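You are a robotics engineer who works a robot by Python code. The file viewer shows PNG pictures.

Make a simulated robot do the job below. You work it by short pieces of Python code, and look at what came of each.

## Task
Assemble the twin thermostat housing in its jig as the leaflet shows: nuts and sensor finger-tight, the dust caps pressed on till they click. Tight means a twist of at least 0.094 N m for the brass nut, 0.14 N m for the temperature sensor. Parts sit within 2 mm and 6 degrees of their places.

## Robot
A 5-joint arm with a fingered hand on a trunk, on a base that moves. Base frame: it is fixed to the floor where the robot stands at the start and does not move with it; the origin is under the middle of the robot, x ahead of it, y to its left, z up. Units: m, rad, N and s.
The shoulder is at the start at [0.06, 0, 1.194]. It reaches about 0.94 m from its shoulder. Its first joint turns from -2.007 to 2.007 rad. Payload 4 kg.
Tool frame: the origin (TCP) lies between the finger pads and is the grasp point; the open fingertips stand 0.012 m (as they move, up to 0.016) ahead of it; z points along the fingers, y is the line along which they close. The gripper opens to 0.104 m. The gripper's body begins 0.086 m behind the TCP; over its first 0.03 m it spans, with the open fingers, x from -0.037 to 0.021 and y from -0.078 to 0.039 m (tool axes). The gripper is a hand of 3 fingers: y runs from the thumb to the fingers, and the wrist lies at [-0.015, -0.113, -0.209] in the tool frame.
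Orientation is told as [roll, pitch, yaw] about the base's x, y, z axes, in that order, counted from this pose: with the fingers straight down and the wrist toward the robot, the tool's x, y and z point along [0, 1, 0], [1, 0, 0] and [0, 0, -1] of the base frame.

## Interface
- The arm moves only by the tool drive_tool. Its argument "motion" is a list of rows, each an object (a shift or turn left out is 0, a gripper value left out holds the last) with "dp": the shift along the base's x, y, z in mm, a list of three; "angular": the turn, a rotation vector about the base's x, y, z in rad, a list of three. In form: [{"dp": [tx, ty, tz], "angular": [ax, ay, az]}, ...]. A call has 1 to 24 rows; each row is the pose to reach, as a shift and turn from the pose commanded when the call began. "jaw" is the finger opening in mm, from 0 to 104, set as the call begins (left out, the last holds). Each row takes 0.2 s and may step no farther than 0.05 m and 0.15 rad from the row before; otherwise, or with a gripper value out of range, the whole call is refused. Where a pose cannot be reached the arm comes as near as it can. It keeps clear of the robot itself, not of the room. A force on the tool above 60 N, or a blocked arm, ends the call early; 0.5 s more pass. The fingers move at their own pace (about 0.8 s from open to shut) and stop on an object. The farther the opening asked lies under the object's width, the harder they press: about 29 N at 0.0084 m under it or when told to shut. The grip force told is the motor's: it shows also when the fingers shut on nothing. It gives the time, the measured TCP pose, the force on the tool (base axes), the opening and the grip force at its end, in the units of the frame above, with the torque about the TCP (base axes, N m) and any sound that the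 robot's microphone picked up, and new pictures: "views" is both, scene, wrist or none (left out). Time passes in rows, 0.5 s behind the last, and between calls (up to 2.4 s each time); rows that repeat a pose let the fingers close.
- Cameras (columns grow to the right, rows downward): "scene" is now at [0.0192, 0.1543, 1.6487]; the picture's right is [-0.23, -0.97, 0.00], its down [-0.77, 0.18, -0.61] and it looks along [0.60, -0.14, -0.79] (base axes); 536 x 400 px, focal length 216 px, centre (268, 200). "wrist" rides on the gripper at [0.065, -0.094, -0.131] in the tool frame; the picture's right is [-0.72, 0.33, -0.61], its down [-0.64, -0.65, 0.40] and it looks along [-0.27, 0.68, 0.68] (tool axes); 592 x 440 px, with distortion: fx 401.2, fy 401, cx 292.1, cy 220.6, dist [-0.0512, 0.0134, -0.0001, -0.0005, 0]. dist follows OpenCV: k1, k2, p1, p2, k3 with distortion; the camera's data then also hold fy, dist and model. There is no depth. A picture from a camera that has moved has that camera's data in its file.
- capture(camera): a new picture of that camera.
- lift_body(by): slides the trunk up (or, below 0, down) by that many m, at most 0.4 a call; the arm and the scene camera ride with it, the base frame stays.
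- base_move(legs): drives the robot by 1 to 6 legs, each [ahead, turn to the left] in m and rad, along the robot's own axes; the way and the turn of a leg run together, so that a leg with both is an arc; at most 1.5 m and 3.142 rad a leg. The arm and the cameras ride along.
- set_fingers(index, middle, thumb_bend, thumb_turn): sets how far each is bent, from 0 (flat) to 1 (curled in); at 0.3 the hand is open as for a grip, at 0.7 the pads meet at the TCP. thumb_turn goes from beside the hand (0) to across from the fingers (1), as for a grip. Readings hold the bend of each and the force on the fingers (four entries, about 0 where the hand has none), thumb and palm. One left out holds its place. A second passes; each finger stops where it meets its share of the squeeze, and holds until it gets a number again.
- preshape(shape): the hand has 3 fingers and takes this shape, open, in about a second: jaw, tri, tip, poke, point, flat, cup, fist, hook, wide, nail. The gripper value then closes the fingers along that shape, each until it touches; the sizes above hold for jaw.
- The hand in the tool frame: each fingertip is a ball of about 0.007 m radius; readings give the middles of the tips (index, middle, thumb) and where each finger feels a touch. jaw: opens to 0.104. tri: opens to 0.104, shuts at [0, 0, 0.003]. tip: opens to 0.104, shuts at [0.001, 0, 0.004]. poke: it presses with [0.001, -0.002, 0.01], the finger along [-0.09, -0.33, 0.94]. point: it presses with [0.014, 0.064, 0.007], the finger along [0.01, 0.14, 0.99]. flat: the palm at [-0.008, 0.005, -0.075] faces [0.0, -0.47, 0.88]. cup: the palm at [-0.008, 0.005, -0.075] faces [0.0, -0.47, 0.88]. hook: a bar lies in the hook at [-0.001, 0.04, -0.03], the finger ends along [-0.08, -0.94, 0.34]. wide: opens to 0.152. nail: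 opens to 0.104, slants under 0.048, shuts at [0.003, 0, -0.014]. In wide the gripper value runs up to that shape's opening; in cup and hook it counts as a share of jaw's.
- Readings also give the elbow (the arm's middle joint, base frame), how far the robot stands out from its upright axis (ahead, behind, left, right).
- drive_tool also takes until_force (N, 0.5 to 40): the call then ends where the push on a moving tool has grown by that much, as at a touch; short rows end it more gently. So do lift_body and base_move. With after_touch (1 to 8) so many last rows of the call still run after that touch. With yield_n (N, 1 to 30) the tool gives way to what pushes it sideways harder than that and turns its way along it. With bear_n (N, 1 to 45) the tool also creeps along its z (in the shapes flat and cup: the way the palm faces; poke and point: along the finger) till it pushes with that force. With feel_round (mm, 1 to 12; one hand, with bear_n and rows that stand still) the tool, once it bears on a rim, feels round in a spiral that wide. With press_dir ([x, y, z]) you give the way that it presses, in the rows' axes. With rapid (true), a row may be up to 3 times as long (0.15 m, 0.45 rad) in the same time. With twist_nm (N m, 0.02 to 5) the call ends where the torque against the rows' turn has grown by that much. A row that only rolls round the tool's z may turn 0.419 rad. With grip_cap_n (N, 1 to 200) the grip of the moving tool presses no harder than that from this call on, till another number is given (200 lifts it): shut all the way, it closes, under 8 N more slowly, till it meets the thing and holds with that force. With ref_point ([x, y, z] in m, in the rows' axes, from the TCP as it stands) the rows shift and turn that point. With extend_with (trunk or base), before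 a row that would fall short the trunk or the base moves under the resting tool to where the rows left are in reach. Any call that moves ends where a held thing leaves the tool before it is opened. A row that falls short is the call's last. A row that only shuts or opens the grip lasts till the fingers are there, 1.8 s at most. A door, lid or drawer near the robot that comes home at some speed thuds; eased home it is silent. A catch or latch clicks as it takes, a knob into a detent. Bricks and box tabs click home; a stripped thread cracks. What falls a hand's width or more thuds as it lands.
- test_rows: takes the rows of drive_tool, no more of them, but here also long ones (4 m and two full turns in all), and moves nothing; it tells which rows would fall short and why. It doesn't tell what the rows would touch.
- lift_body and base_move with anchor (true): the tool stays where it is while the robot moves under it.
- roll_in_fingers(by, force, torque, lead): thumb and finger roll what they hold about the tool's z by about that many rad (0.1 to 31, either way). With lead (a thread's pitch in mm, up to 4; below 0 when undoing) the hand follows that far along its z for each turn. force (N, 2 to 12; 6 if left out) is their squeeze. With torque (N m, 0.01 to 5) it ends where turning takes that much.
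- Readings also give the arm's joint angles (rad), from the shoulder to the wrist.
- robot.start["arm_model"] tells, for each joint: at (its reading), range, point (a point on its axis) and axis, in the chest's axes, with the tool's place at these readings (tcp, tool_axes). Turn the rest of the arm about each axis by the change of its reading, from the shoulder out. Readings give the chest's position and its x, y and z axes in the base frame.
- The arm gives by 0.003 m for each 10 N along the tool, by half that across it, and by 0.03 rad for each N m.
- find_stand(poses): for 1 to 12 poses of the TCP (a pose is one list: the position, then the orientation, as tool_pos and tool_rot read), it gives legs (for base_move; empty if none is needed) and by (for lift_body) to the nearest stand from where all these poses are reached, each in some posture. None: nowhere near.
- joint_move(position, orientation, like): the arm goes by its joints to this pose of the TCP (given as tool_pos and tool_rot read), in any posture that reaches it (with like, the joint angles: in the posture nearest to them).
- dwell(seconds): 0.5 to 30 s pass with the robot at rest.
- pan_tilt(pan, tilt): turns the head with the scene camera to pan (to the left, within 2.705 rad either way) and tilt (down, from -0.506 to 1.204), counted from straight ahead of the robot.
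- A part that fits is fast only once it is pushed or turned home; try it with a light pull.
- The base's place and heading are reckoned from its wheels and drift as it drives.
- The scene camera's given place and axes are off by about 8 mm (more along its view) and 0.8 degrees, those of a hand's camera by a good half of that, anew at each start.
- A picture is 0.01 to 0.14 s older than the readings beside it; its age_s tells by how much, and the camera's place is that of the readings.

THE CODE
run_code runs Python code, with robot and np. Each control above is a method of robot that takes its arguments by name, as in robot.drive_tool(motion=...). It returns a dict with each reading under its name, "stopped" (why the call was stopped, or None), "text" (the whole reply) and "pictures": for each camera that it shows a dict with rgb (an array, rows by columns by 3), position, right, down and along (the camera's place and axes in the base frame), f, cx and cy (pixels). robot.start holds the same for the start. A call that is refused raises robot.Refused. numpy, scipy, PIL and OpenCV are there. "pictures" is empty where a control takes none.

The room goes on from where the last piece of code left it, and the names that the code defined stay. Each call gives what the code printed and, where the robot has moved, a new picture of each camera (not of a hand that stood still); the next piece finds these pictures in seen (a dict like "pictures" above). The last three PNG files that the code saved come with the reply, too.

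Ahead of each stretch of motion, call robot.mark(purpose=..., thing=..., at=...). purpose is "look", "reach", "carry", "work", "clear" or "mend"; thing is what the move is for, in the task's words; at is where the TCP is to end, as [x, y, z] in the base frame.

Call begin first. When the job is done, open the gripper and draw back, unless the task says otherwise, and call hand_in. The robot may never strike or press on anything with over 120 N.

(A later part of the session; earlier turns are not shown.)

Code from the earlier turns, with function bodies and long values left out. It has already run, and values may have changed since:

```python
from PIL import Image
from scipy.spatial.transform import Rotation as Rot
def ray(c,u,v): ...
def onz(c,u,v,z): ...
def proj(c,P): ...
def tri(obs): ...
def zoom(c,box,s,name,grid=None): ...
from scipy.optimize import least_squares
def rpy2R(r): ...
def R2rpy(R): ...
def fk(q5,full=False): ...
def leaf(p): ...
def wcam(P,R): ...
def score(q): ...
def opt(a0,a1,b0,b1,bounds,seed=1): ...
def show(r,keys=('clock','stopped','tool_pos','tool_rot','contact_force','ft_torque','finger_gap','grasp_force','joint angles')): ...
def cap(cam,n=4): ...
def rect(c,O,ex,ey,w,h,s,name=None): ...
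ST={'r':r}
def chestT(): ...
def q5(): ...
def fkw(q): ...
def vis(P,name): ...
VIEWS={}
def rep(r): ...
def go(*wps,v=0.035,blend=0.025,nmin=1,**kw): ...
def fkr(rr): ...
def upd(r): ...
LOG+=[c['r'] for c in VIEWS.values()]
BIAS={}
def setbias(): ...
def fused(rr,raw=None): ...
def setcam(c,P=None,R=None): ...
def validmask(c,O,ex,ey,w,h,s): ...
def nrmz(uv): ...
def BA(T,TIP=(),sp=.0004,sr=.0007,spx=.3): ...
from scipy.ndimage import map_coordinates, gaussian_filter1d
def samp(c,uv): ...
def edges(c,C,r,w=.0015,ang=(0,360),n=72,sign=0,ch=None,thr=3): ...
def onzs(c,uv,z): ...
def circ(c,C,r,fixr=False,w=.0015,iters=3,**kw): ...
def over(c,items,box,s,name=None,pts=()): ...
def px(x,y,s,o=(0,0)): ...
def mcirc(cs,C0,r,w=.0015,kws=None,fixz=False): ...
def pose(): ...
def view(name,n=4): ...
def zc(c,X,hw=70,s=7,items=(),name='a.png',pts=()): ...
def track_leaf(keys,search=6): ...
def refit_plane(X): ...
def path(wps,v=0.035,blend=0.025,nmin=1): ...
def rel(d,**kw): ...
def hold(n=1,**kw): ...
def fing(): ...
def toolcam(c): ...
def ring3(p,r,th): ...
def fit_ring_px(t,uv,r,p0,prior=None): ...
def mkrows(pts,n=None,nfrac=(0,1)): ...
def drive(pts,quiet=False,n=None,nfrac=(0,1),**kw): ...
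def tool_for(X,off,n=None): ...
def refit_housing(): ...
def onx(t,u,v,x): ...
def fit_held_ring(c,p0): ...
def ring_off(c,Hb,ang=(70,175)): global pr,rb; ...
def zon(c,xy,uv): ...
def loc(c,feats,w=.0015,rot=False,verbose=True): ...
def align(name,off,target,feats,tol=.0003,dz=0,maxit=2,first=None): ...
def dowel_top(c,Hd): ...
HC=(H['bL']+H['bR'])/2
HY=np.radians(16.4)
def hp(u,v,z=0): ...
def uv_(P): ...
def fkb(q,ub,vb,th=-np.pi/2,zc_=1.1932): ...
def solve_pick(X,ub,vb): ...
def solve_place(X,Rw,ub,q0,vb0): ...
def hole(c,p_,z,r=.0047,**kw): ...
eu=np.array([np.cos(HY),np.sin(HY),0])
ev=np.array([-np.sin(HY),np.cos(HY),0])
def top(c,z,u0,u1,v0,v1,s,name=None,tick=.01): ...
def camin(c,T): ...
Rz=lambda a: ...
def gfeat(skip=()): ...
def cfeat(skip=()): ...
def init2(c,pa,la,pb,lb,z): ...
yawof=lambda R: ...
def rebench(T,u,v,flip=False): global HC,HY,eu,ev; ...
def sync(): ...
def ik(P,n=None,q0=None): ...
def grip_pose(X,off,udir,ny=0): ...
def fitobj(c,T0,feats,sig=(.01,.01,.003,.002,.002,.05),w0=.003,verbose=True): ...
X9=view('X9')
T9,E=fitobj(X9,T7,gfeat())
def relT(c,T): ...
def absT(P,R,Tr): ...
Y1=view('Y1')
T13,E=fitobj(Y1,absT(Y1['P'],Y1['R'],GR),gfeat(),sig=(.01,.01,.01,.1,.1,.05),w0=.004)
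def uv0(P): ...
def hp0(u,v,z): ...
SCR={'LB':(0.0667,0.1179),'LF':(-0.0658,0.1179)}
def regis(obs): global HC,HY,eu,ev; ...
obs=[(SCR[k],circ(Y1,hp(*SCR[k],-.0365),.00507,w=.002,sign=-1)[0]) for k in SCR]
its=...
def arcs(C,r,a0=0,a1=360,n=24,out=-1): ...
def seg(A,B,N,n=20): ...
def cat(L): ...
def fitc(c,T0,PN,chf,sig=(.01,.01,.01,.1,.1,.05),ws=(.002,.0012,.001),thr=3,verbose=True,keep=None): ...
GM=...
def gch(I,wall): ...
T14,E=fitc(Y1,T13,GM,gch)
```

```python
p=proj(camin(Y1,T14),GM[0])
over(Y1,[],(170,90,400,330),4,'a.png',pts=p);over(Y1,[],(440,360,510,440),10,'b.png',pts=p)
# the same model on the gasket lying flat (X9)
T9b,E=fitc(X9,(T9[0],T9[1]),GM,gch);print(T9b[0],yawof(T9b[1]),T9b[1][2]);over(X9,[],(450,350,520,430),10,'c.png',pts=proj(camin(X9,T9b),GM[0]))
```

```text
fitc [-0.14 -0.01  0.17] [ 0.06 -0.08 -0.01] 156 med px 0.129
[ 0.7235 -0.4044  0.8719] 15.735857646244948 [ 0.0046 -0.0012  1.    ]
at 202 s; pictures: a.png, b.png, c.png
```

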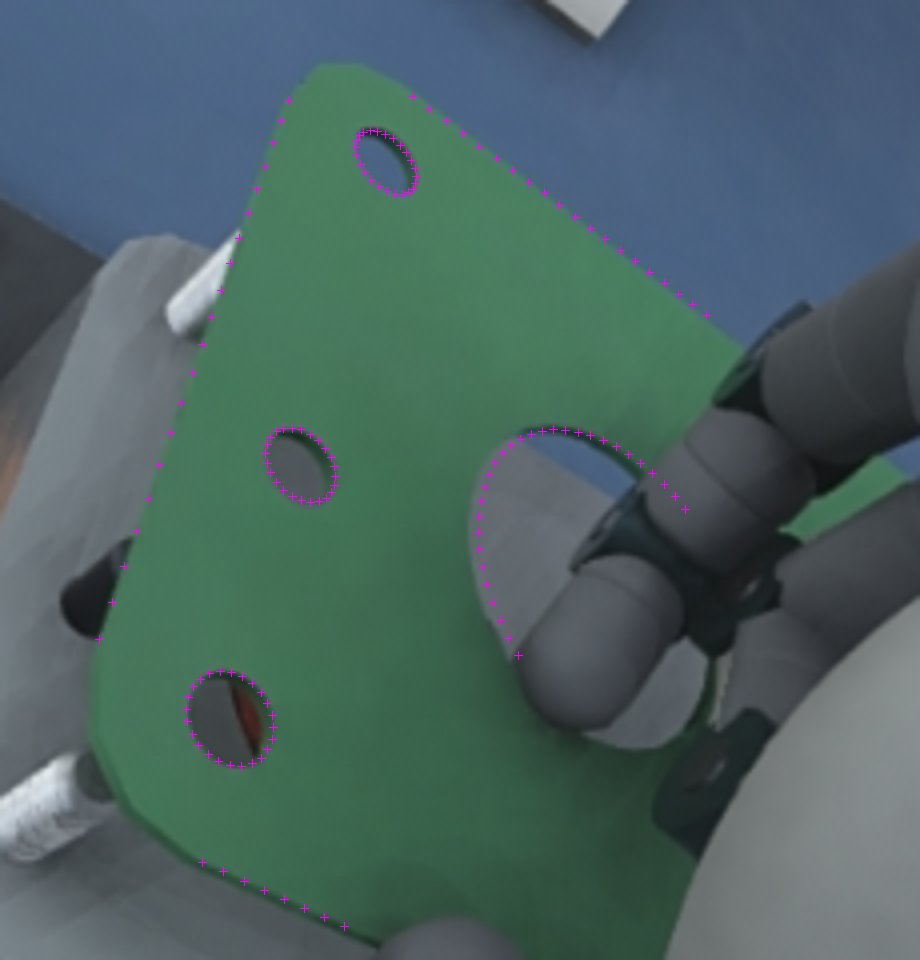

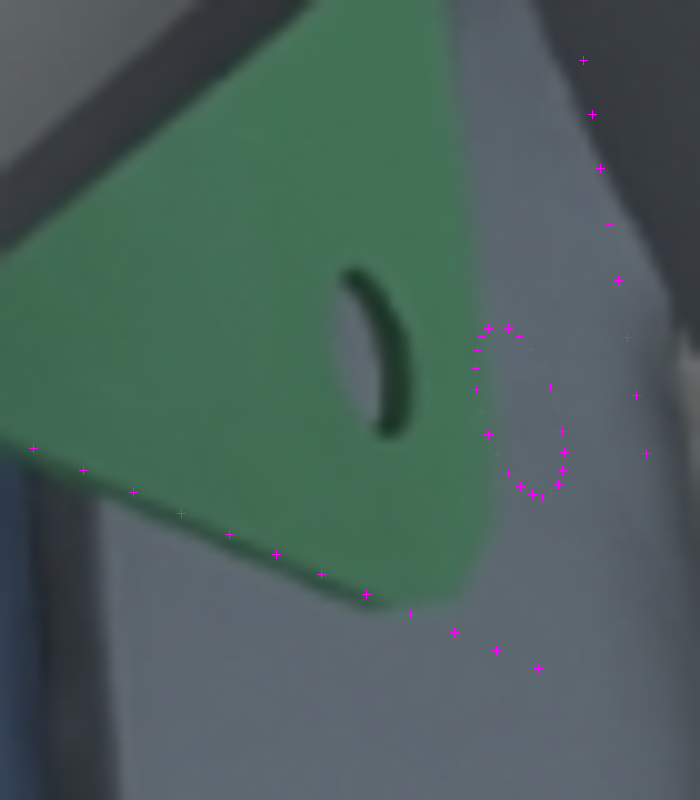

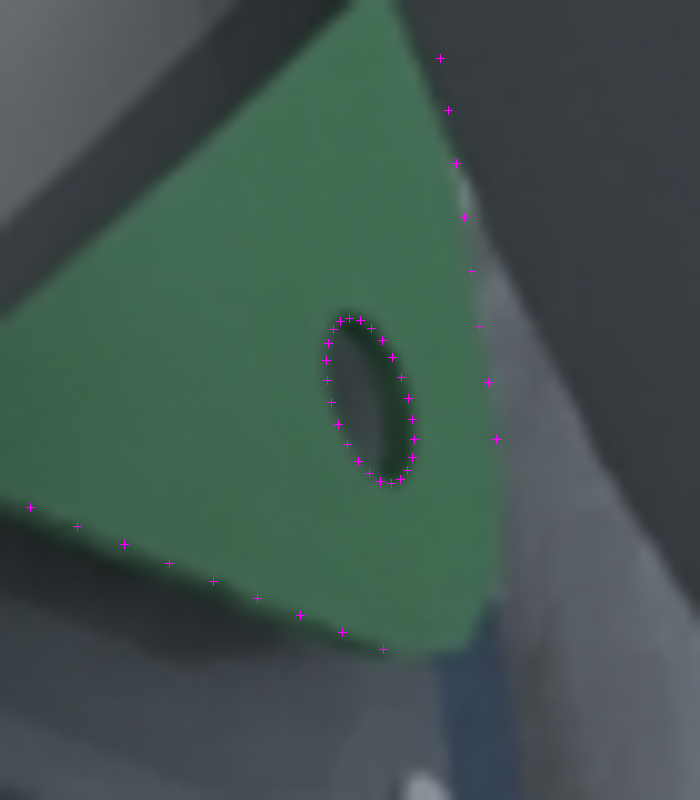

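```python
def pnp(c,T0,Pm,uv):
    mk=lambda x:(T0[0]+x[:3],Rot.from_rotvec(x[3:]).as_matrix()@T0[1])
    s=least_squares(lambda x:(proj(camin(c,mk(x)),np.array(Pm,float))-np.array(uv)).ravel(),np.zeros(6),x_scale=[.001]*3+[.01]*3);print('pnp res',s.fun.round(1));return mk(s.x)
GH=[[.0391,.088,0],[-.0089,.088,0],[-.0391,.088,0],[-.0391,-.088,0],[.0391,-.088,0]]
T15=pnp(Y1,T14,GH[:4],[(266.2,129.8),(245,206.2),(227,269.3),(476.5,394.8)])
T15,E=fitc(Y1,T15,GM,gch);print(T15[0],yawof(T15[1]),T15[1][2],uv_(T15[0]))
for h in GH: print(h,uv_(T15[0]+T15[1]@h))
p=proj(camin(Y1,T15),GM[0]);over(Y1,[],(170,90,510,440),3,'a.png',pts=p)
GR=relT(Y1,T15)
for nm in('X10','X11','X12'):
    c=VIEWS[nm];print(nm);zoom(c,(450,360,510,430),6,nm+'.png')
Image.fromarray(np.hstack([np.array(Image.open(n+'.png')) for n in('X10','X11','X12')])).save('b.png')
```

```text
pnp res [ 0.1 -0.  -0.3  0.1  0.2 -0.   0.   0. ]
fitc [-0.25  0.27  0.3 ] [0.03 0.08 0.1 ] 177 med px 0.189
[ 0.6804 -0.107   0.9396] 15.095793377577651 [0.0111 0.0444 0.999 ] [-0.0003 -0.003   0.9396]
[0.0391, 0.088, 0] [0.039  0.0847 0.9439]
[-0.0089, 0.088, 0] [-0.009   0.0849  0.9434]
[-0.0391, 0.088, 0] [-0.0392  0.085   0.943 ]
[-0.0391, -0.088, 0] [-0.0397 -0.0908  0.9352]
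[0.0391, -0.088, 0] [ 0.0385 -0.0911  0.9361]
X10
X11
X12
at 202 s; pictures: X11.png, X12.png, b.png
```

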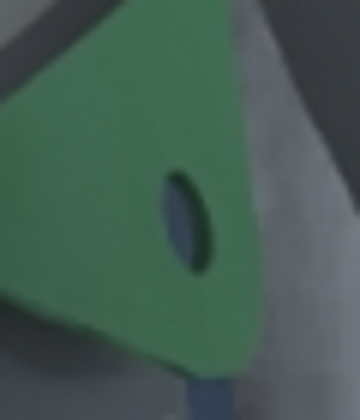

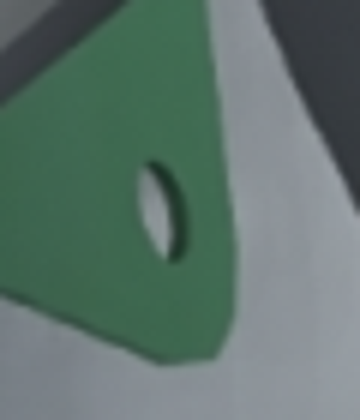

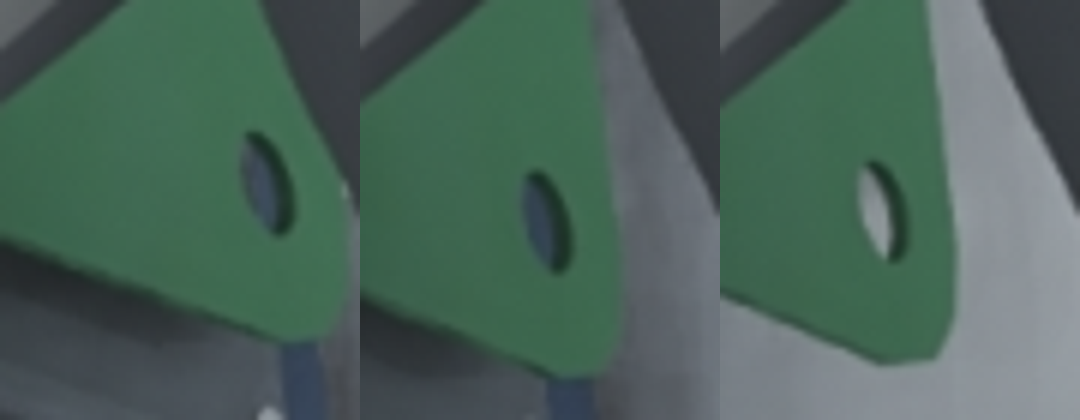

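```python
def regv(c):
    obs=[]
    for k in SCR:
        X=hp(*SCR[k],-.0365);p=proj(c,X)[0]
        if 10<p[0]<582 and 10<p[1]<430:
            C,rr,m,E=circ(c,X,.00507,w=.002,sign=-1)
            if m<.1 and len(E)>45: obs.append((SCR[k],C))
    return obs
def gmeas(name):
    global GR
    c=view(name);obs=regv(c);d=np.mean([o[1][:2]-hp(*o[0])[:2] for o in obs],0);print('screw shift',(d*1000).round(2),len(obs))
    T,E=fitc(c,absT(c['P'],c['R'],GR),GM,gch,ws=(.003,.002,.0012,.001));GR=relT(c,T);T=(T[0]-np.r_[d,0],T[1])
    e=np.array([uv_(T[0]+T[1]@h)-[h[0],h[1],.9] for h in GH]);print((e*1000).round(1))
    over(c,[],(140,90,510,440),3,'a.png',pts=proj(camin(c,absT(c['P'],c['R'],GR)),GM[0]));return c,e
tg=ST['cmd']+0.0003*eu+0.003*ev+[0,0,-0.0108]
robot.mark(purpose='carry',thing='green gasket',at=tg.tolist())
r=go(tg,v=0.004)
Y2,e=gmeas('Y2')
```

```text
t 203.6 P [0.6301, -0.0618, 0.923] rot [0.0, 0.003, 0.012] F [0.2, -0.1, -0.7] T [0.04, 0.04, 0.03] gap 0.0286 g 5.3 touch: [[-0.0015, 0.0158, -0.0075], -, [0.003, -0.0192, -0.0092]] joints allow a turn about the tool's z of: [0.0, 0.0]
   fused [ 0.631  -0.0621  0.9224] err [-0.7 -0.8 -0.3]
screw shift [-0.58 -0.11] 2
fitc [1.23 1.56 0.32] [0.26 0.81 2.33] 178 med px 0.151
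[[-2.1  2.1 33.9]
 [-2.   0.3 33.9]
 [-2.  -0.9 33.9]
 [ 4.7 -0.5 24.2]
 [ 4.7  2.5 24.2]]
at 204 s; pictures: scene, wrist, a.png
```

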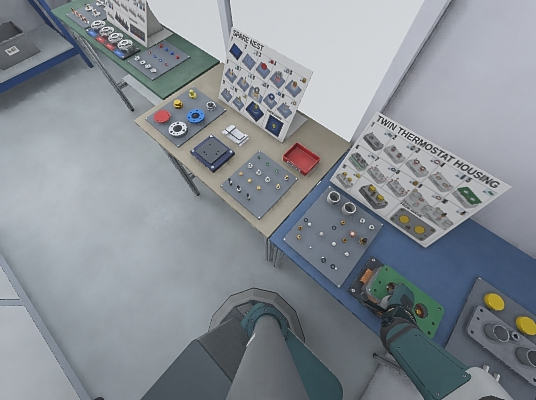

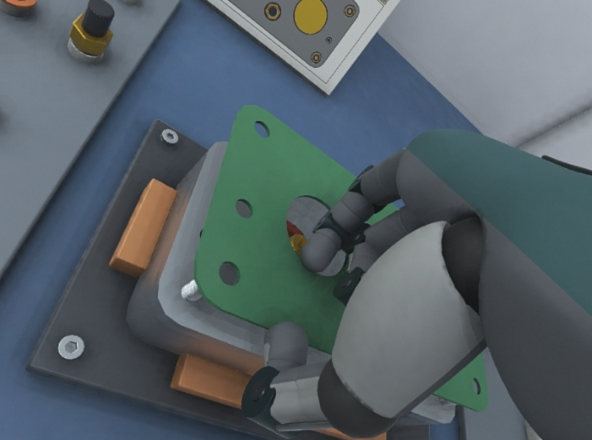

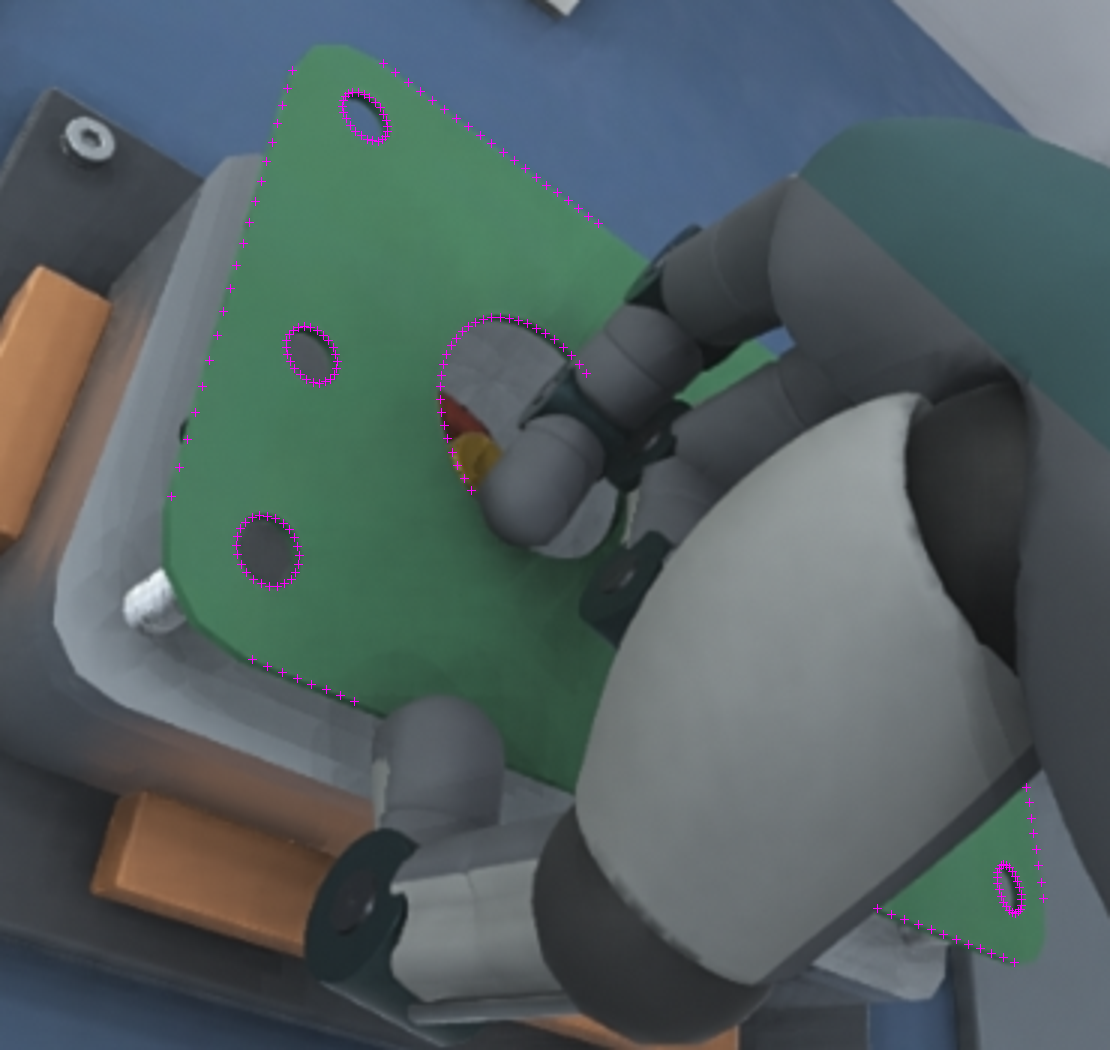

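```python
fing();print(ST['r']['bend'],[ (l['clock'],l['bend'],l['finger_gap']) for l in LOG[-6:]])
Y3,e=gmeas('Y3')
r=robot.capture(camera='wrist');print(r['text'][:900])
```

```text
tips [[0.0023, 0.0201, -0.0127], [-0.0099, -0.0037, -0.0527], [0.0002, -0.0233, -0.0155]] ff [13.2, 0.0, 0.0, 0.0, 6.2, 0.0] {'touch': [[-0.0015, 0.0158, -0.0075], None, [0.003, -0.0192, -0.0092]]}
[0.71, 0.97, 0.5, 1.0] [(195.1, [0.63, 0.93, 0.4, 1.0], 0.0433), (196.5, [0.71, 0.96, 0.5, 1.0], 0.0281), (198.2, [0.71, 0.97, 0.5, 1.0], 0.0265), (200.3, [0.71, 0.97, 0.5, 1.0], 0.0264), (202.4, [0.71, 0.97, 0.5, 1.0], 0.0264), (203.6, [0.71, 0.97, 0.5, 1.0], 0.0286)]
screw shift [-0.58 -0.11] 2
fitc [-0.06  0.06  0.05] [0.01 0.04 0.01] 178 med px 0.164
[[-2.1  2.2 33.9]
 [-2.1  0.3 34. ]
 [-2.1 -0.8 34. ]
 [ 4.7 -0.4 24.3]
 [ 4.7  2.6 24.2]]
taken
at 204 s; pictures: a.png
```

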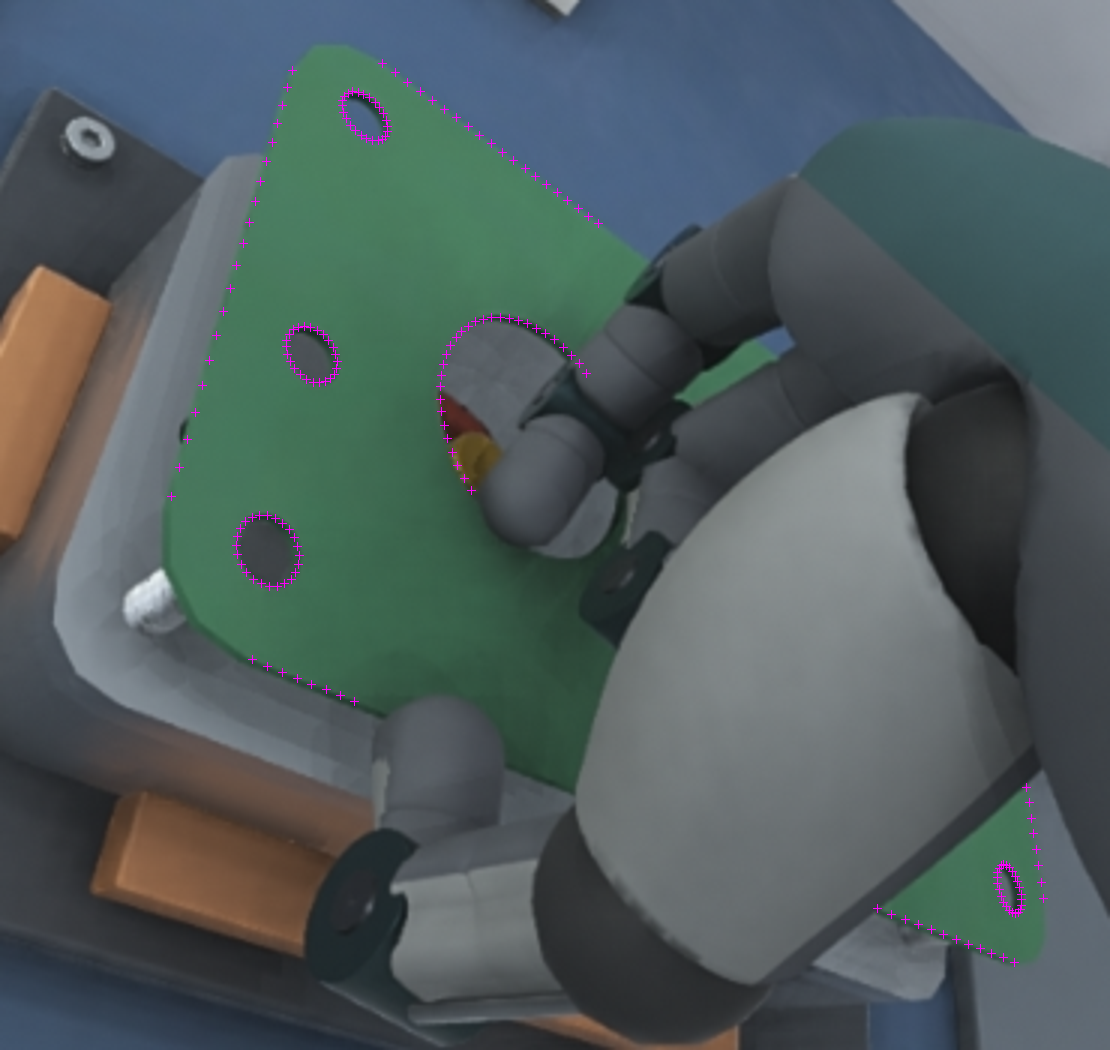

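```python
def plan_fit(c,e,Tr,holes,zlow,wp=1.0):
    # joint change so that hole errors vanish in xy; lowest hole top at zlow above the housing; level front-back
    q0,R0_,_=ik(ST['cmd']);Hm=np.array(holes)
    def hw(q):
        p,R=fkw(q);p=p+R@BIAS['p'];T=absT(p,R,Tr);return np.array([uv_f(T[0]+T[1]@h) for h in Hm]),p,R
    h0=hw(q0)[0]
    def f(q):
        en=e+hw(q)[0]-h0
        A=np.c_[np.ones(len(Hm)),Hm[:,0],Hm[:,1]];k=np.linalg.lstsq(A,en[:,2],rcond=None)[0]
        return np.r_[en[:,:2].ravel(),en[:,2].min()-zlow,wp*.05*k[1]]*1000
    s=least_squares(f,q0,x_scale=.01);h,p,R=hw(s.x);print('dq',np.degrees(s.x-q0).round(2),'pred\n',((e+h-h0)*1000).round(1));return p,R.T@[0,0,-1.]
def uv_f(P): d=np.array(P)-HC;return np.array([d@eu,d@ev,P[2]])
P,n=plan_fit(Y3,e,GR,GH,0.0238);print(P-ST['cmd'],n)
r=go(P,n=n,nmin=4)
Y4,e=gmeas('Y4');fing()
```

```text
dq [ 0.08 -0.56 -0.1   0.98  2.66] pred
 [[ 0.  -0.2 38.5]
 [-0.  -0.3 38.5]
 [-0.  -0.2 38.5]
 [-0.   0.4 23.8]
 [ 0.1  0.3 23.9]]
[0.0006 0.0009 0.0035] [-0.0266  0.0096  0.9996]
t 204.7 P [0.6317, -0.0592, 0.9243] rot [0.026, 0.005, -0.019] F [-0.5, 0.3, -1.1] T [0.03, 0.03, -0.02] gap 0.0273 g 4.9 touch: [[0.0005, 0.0161, -0.0078], -, [0.003, -0.0192, -0.008]] joints allow a turn about the tool's z of: [0.0, 0.0]
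   fused [ 0.6321 -0.0603  0.9251] err [-0.2  0.1 -1.2]
screw shift [-0.67  0.51] 2
fitc [-0.2  -0.42  0.75] [ 0.83 -2.65 -0.6 ] 174 med px 0.131
[[ 0.6 -0.9 40.8]
 [ 0.7 -0.8 38.3]
 [ 0.7 -0.7 36.7]
 [ 1.1 -0.1 22.7]
 [ 1.  -0.3 26.8]]
tips [[0.0017, 0.0196, -0.0134], [-0.0099, -0.0037, -0.0527], [0.0012, -0.0238, -0.0135]] ff [12.6, 0.0, 0.0, 0.0, 7.3, 0.1] {'touch': [[0.0005, 0.0161, -0.0078], None, [0.003, -0.0192, -0.008]]}
at 205 s; pictures: scene, wrist, a.png
```

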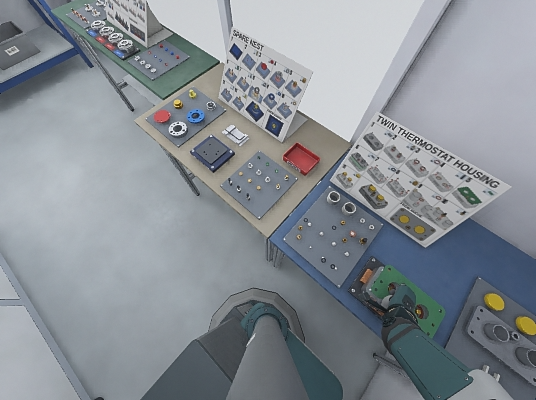

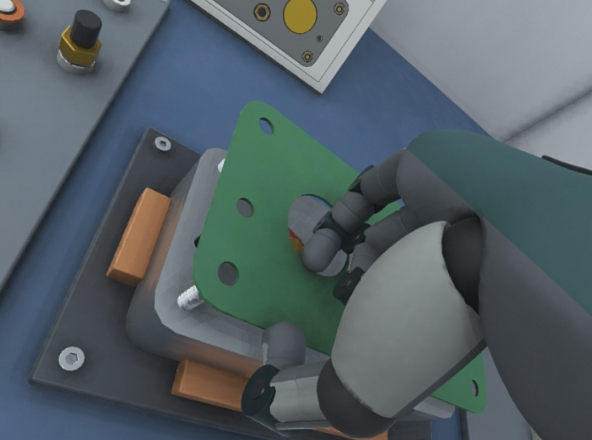

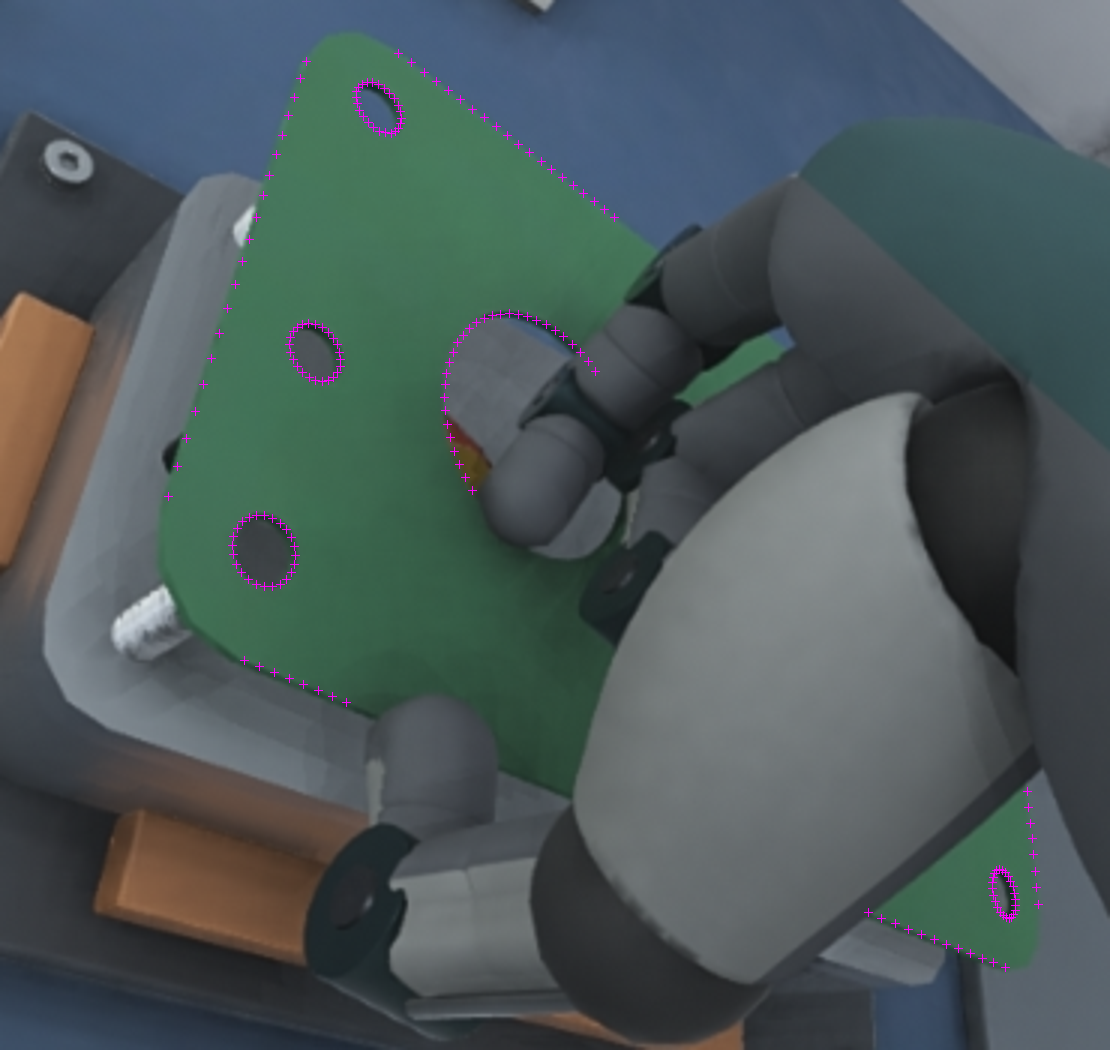

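```python
a=ST['cmd']-0.0009*eu+0.0004*ev
r=drive([a,a]+[a+[0,0,-.0015*i] for i in range(1,8)],until_force=2.0)
Y5,e=gmeas('Y5');fing()
```

```text
t 206.9 P [0.6295, -0.06, 0.9151] rot [0.024, 0.005, -0.019] F [0.1, -0.5, 0.1] T [0.06, 0.01, 0.02] gap 0.0274 g 5.0 touch: [[0.0, 0.0165, -0.0093], -, [0.003, -0.0187, -0.0083]] joints allow a turn about the tool's z of: [0.0, 0.0]
   fused [ 0.6309 -0.0606  0.9148] err [-0.4 -0.4 -1. ]
screw shift [-0.07 -0.18] 2
fitc [-0.39 -0.09 -0.2 ] [ 0.14  0.41 -0.35] 167 med px 0.175
[[-0.6 -0.3 30.2]
 [-0.5  0.1 28. ]
 [-0.5  0.3 26.6]
 [-1.2  0.9 11.9]
 [-1.3  0.3 15.5]]
tips [[0.0017, 0.0196, -0.0134], [-0.0099, -0.0037, -0.0527], [0.0012, -0.0238, -0.0135]] ff [13.6, 0.0, 0.0, 0.1, 7.6, 0.0] {'touch': [[0.0, 0.0165, -0.0093], None, [0.003, -0.0187, -0.0083]]}
at 207 s; pictures: scene, wrist, a.png
```

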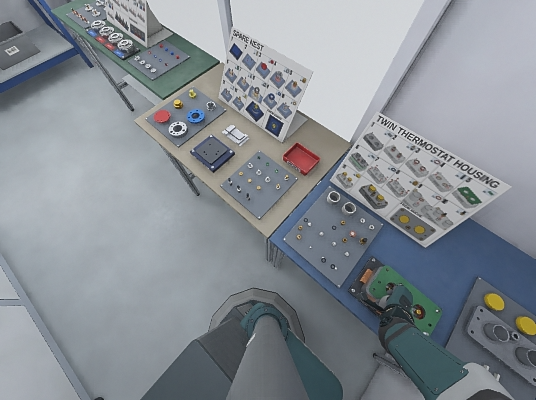

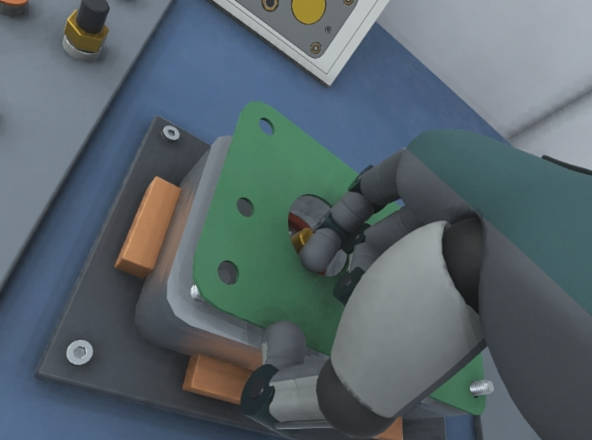

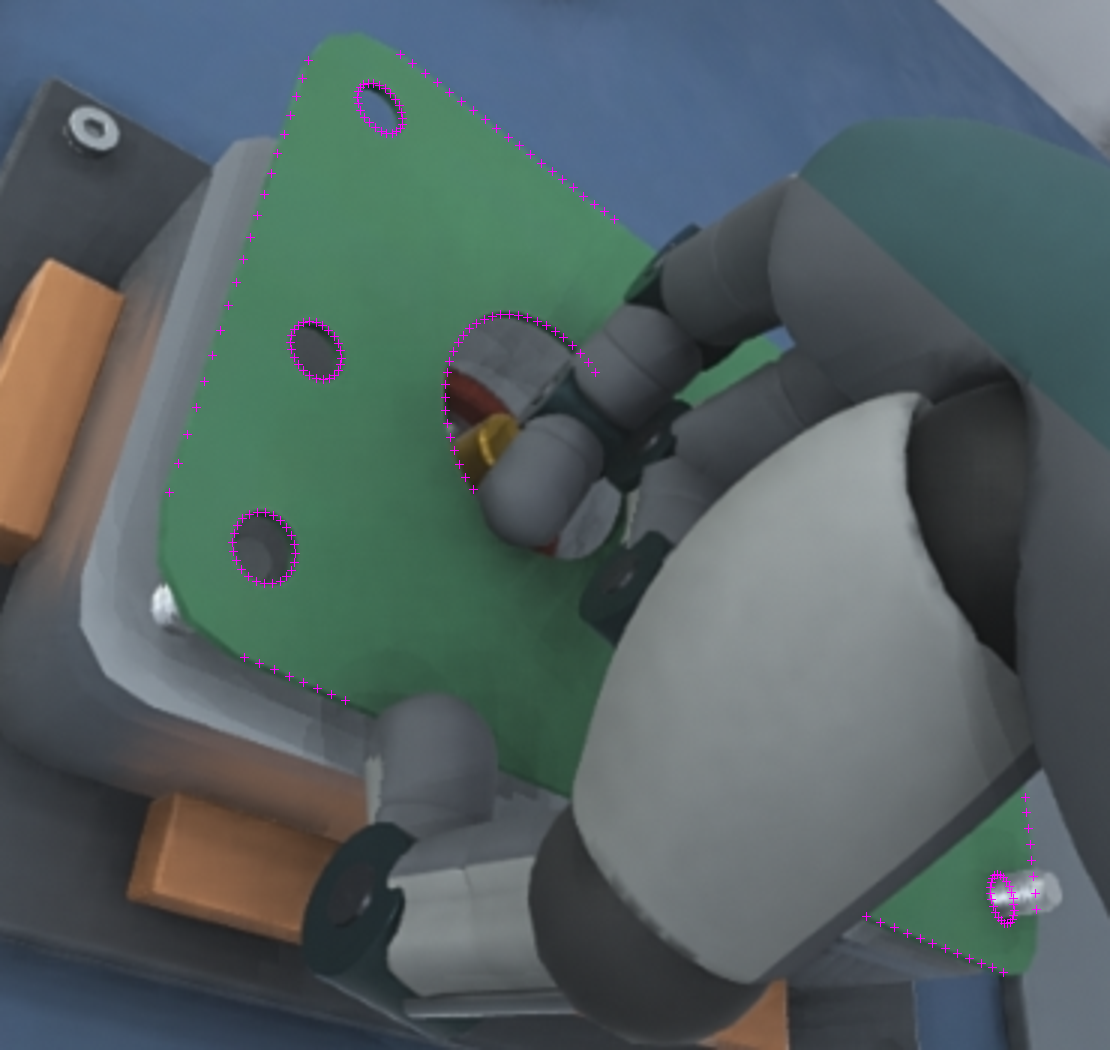

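```python
a=ST['cmd']+0.0004*eu
r=drive([a+[0,0,-.0014*i] for i in range(1,10)],until_force=1.5)
Y6,e=gmeas('Y6');fing()
```

```text
t 208.0 P [0.6322, -0.0588, 0.9131] rot [0.026, 0.005, -0.019] F [1.0, -2.3, -0.4] T [0.07, 0.04, -0.02] gap 0.0278 g 5.0 touch: [[-0.0005, 0.0157, -0.008], -, [0.0034, -0.0178, -0.0088]] joints allow a turn about the tool's z of: [0.0, 0.0] stopped in row 2: the force on the tool changed by as much as was asked; the commanded pose now lies on the row's line, as far along as the tool got
   fused [ 0.632  -0.0597  0.9131] err [0. 0. 0.]
screw shift [-0.72  0.63] 2
fitc [-0.23 -0.17 -0.48] [-0.53  1.5  -0.38] 169 med px 0.222
[[ 1.6 -0.8 27.1]
 [ 1.6 -0.1 26.2]
 [ 1.6  0.3 25.6]
 [-0.6  0.9 11.1]
 [-0.6 -0.2 12.6]]
tips [[0.0019, 0.0196, -0.014], [-0.0099, -0.0037, -0.0527], [0.001, -0.0229, -0.0145]] ff [14.6, 0.0, 0.0, 0.1, 8.1, 0.0] {'touch': [[-0.0005, 0.0157, -0.008], None, [0.0034, -0.0178, -0.0088]]}
at 208 s; pictures: scene, wrist, a.png
```

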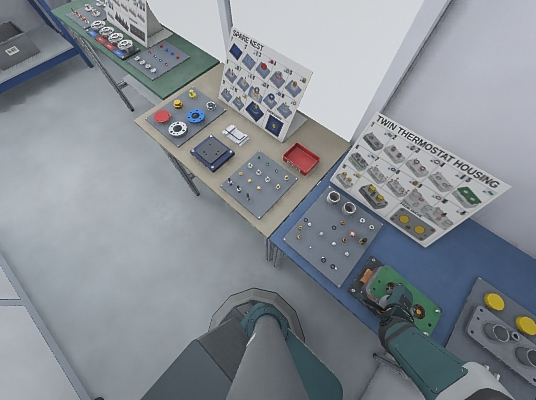

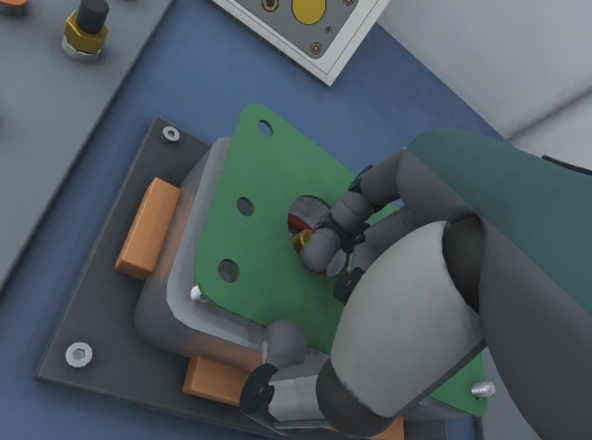

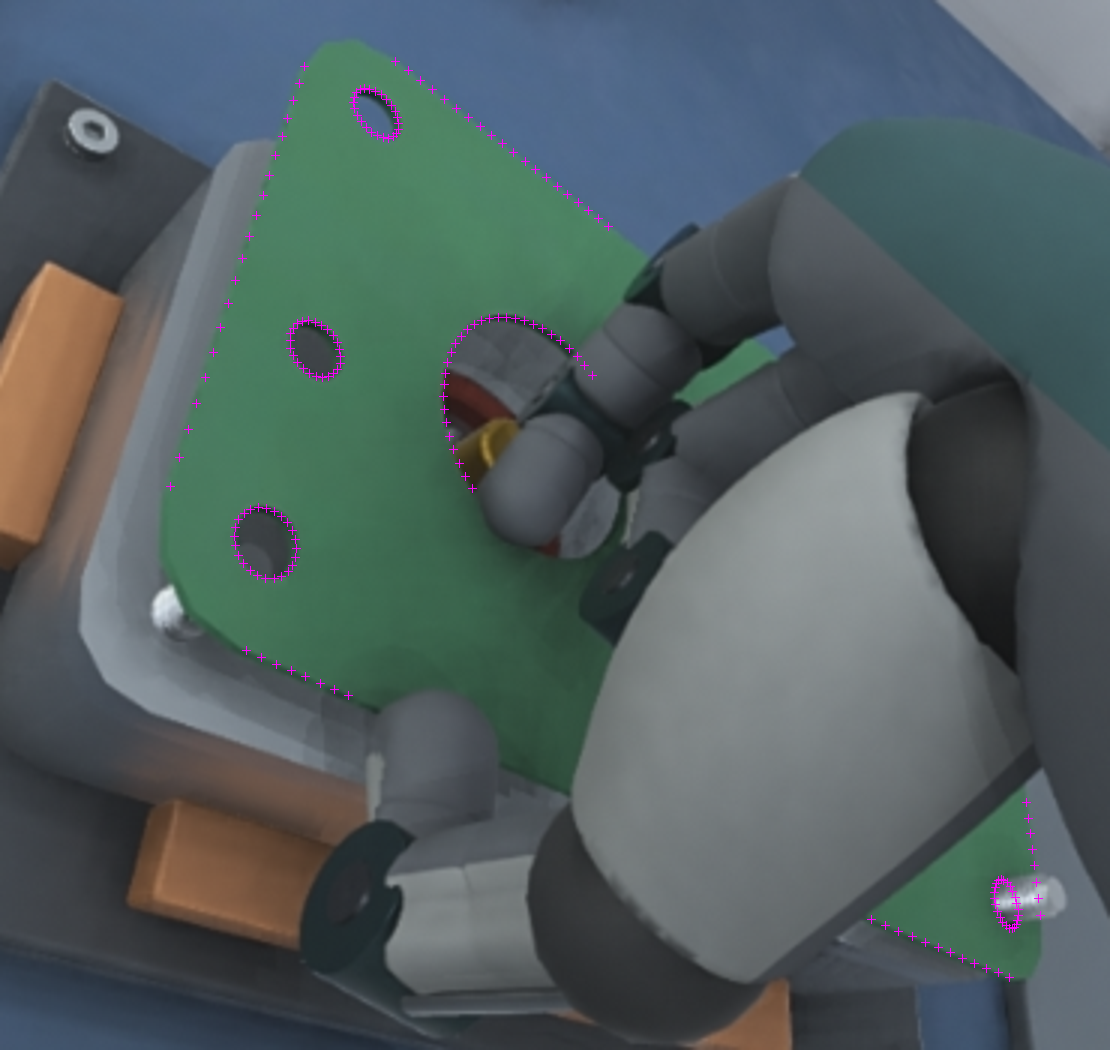

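```python
r=go(ST['cmd']-0.0014*eu-0.0007*ev+[0,0,-.0025],nmin=3)
Y7,e=gmeas('Y7');fing()
```

```text
t 209.5 P [0.6298, -0.0605, 0.9114] rot [0.026, 0.006, -0.024] F [0.7, 0.3, -1.7] T [0.0, 0.06, 0.07] gap 0.0278 g 4.6 touch: [[0.0009, 0.016, -0.0085], -, [0.0035, -0.0188, -0.0089]] joints allow a turn about the tool's z of: [0.0, 0.0]
   fused [ 0.6302 -0.0607  0.9115] err [-0.6  0.1  0.9]
screw shift [-1.26  0.18] 2
fitc [0.67 0.6  0.27] [-0.51  0.12  0.82] 168 med px 0.191
[[ 0.2 -0.1 24.8]
 [ 0.2  0.2 24.2]
 [ 0.2  0.3 23.7]
 [-0.5  0.8 10.3]
 [-0.5  0.4 11.3]]
tips [[0.0019, 0.0196, -0.014], [-0.0099, -0.0037, -0.0527], [0.001, -0.0229, -0.0145]] ff [13.1, 0.0, 0.0, 0.0, 9.0, 0.0] {'touch': [[0.0009, 0.016, -0.0085], None, [0.0035, -0.0188, -0.0089]]}
at 209 s; pictures: scene, wrist, a.png
```

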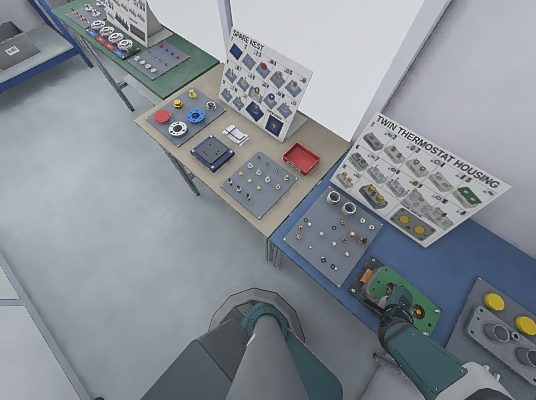

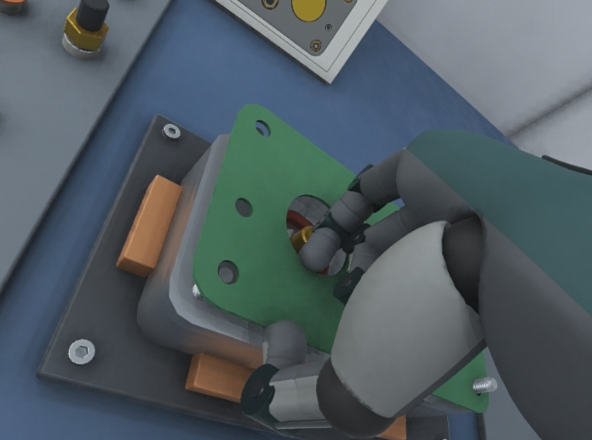

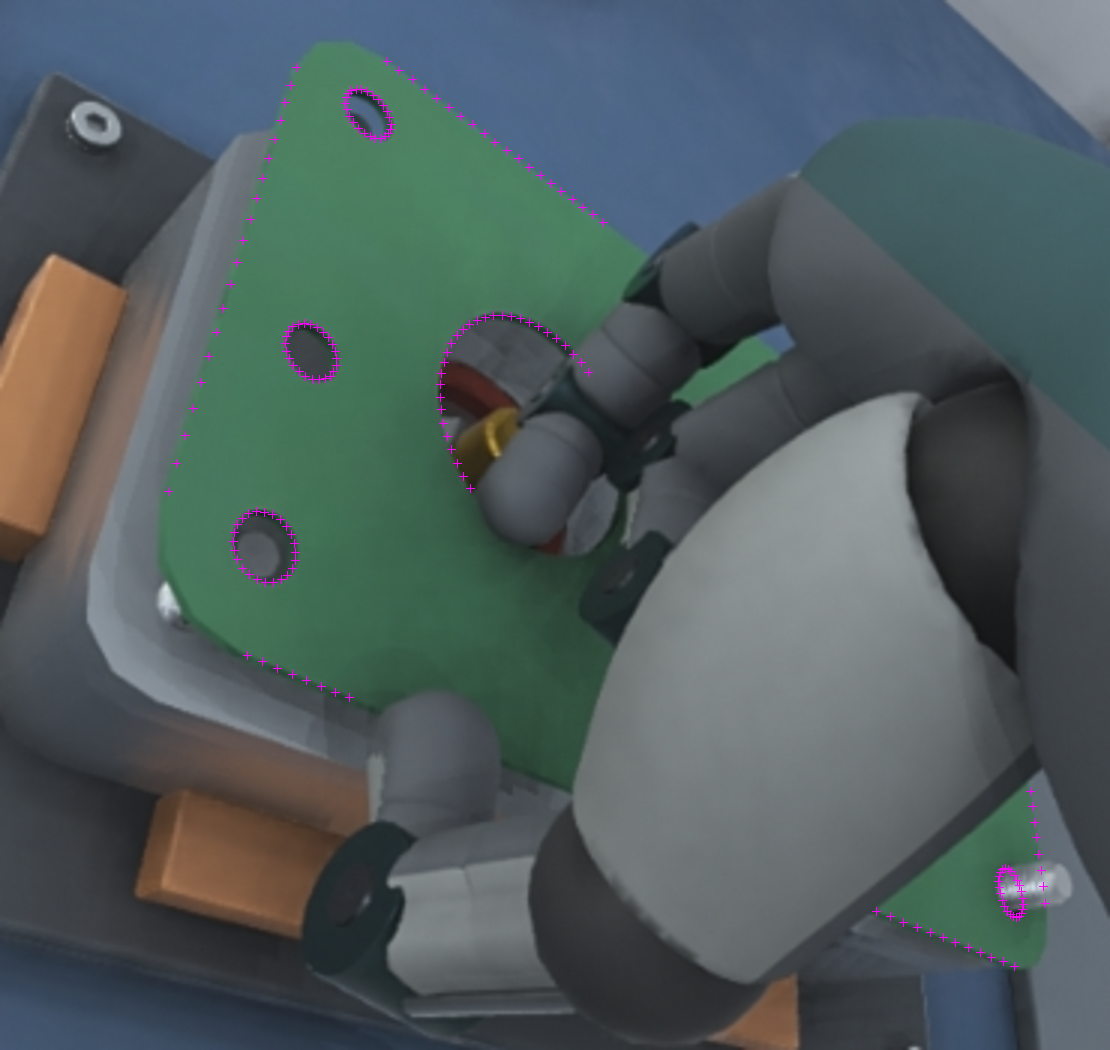

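```python
a=ST['cmd']
r=drive([a+[0,0,-.0016*i] for i in range(1,7)],until_force=3.5)
Y8,e=gmeas('Y8');fing()
```

```text
t 211.1 P [0.631, -0.06, 0.9058] rot [0.026, 0.004, -0.024] F [-0.2, 0.5, 0.4] T [0.0, -0.04, 0.07] gap 0.0281 g 4.7 touch: [[0.0005, 0.018, -0.0089], -, [0.004, -0.0191, -0.009]] joints allow a turn about the tool's z of: [0.0, 0.0] stopped in row 6: the force on the tool changed by as much as was asked; the commanded pose now lies on the row's line, as far along as the tool got
   fused [ 0.6309 -0.0608  0.906 ] err [0. 0. 0.]
screw shift [-0.29  0.21] 2
fitc [0.1  0.45 1.13] [-0.95 -0.06  0.36] 154 med px 0.192
[[-1.   0.3 18.8]
 [-1.   0.3 18.2]
 [-1.   0.2 17.8]
 [-0.8  0.6  7.4]
 [-0.8  0.6  8.3]]
tips [[0.0027, 0.0199, -0.0143], [-0.0099, -0.0037, -0.0527], [0.001, -0.0229, -0.0145]] ff [13.8, 0.1, 0.1, 0.1, 12.0, 0.1] {'touch': [[0.0005, 0.018, -0.0089], None, [0.004, -0.0191, -0.009]]}
at 211 s; pictures: scene, wrist, a.png
```

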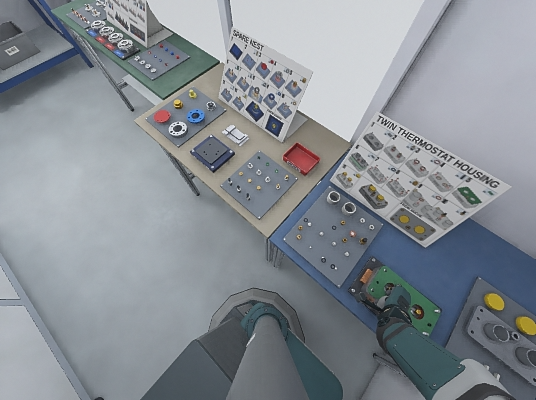

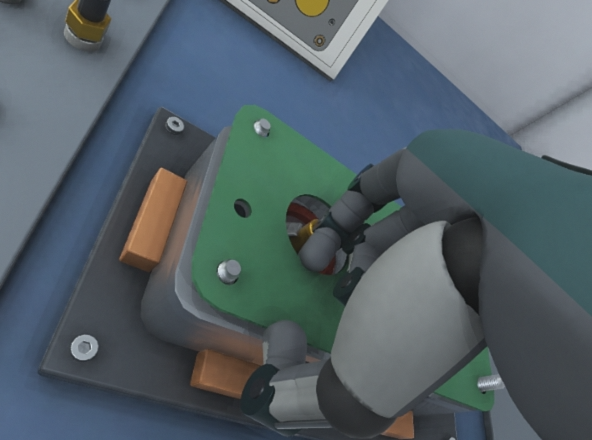

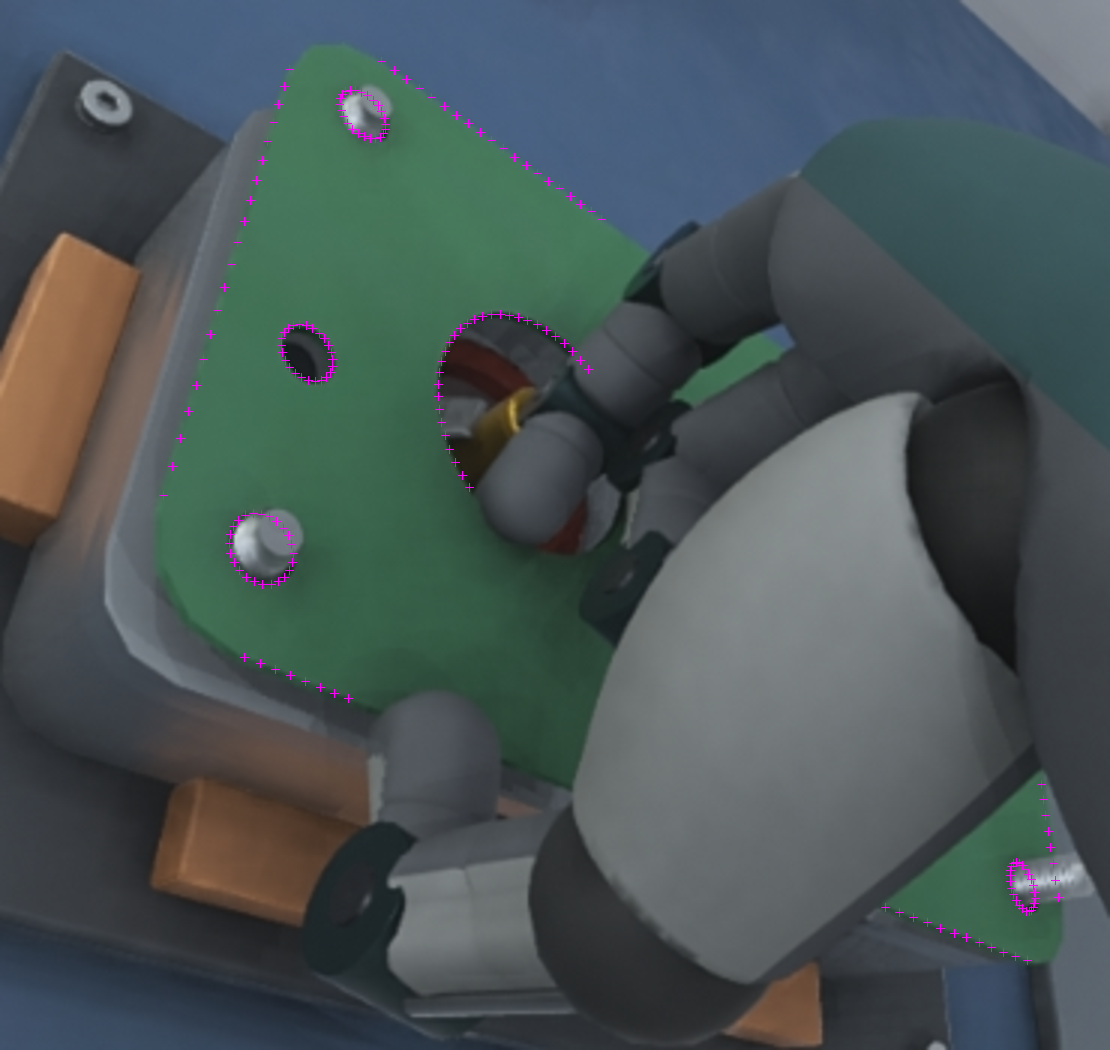

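```python
a=ST['cmd']
r=drive([a+[0,0,-.0012*i] for i in range(1,5)],until_force=3.5)
Y9,e=gmeas('Y9');fing()
```

```text
t 212.3 P [0.6308, -0.0596, 0.9058] rot [0.026, 0.004, -0.023] F [1.5, 0.0, 0.6] T [0.0, -0.03, 0.09] gap 0.0276 g 5.3 touch: [[-0.0003, 0.0179, -0.0091], -, [0.0045, -0.0191, -0.0087]] joints allow a turn about the tool's z of: [0.0, 0.0] stopped in row 4: the force on the tool changed by as much as was asked; the commanded pose now lies on the row's line, as far along as the tool got
   fused [ 0.6301 -0.0605  0.9057] err [0. 0. 0.]
screw shift [-0.9   0.21] 2
fitc [ 0.25 -0.16 -0.07] [ 0.5  -0.95 -0.28] 156 med px 0.217
[[-0.4  0.3 19.5]
 [-0.4  0.4 18.1]
 [-0.4  0.5 17.2]
 [-0.6  0.9  6. ]
 [-0.6  0.7  8.4]]
tips [[0.0027, 0.0199, -0.0143], [-0.0099, -0.0037, -0.0527], [0.001, -0.0229, -0.0145]] ff [16.1, 0.0, 0.0, 0.0, 12.2, 0.0] {'touch': [[-0.0003, 0.0179, -0.0091], None, [0.0045, -0.0191, -0.0087]]}
at 212 s; pictures: scene, wrist, a.png
```

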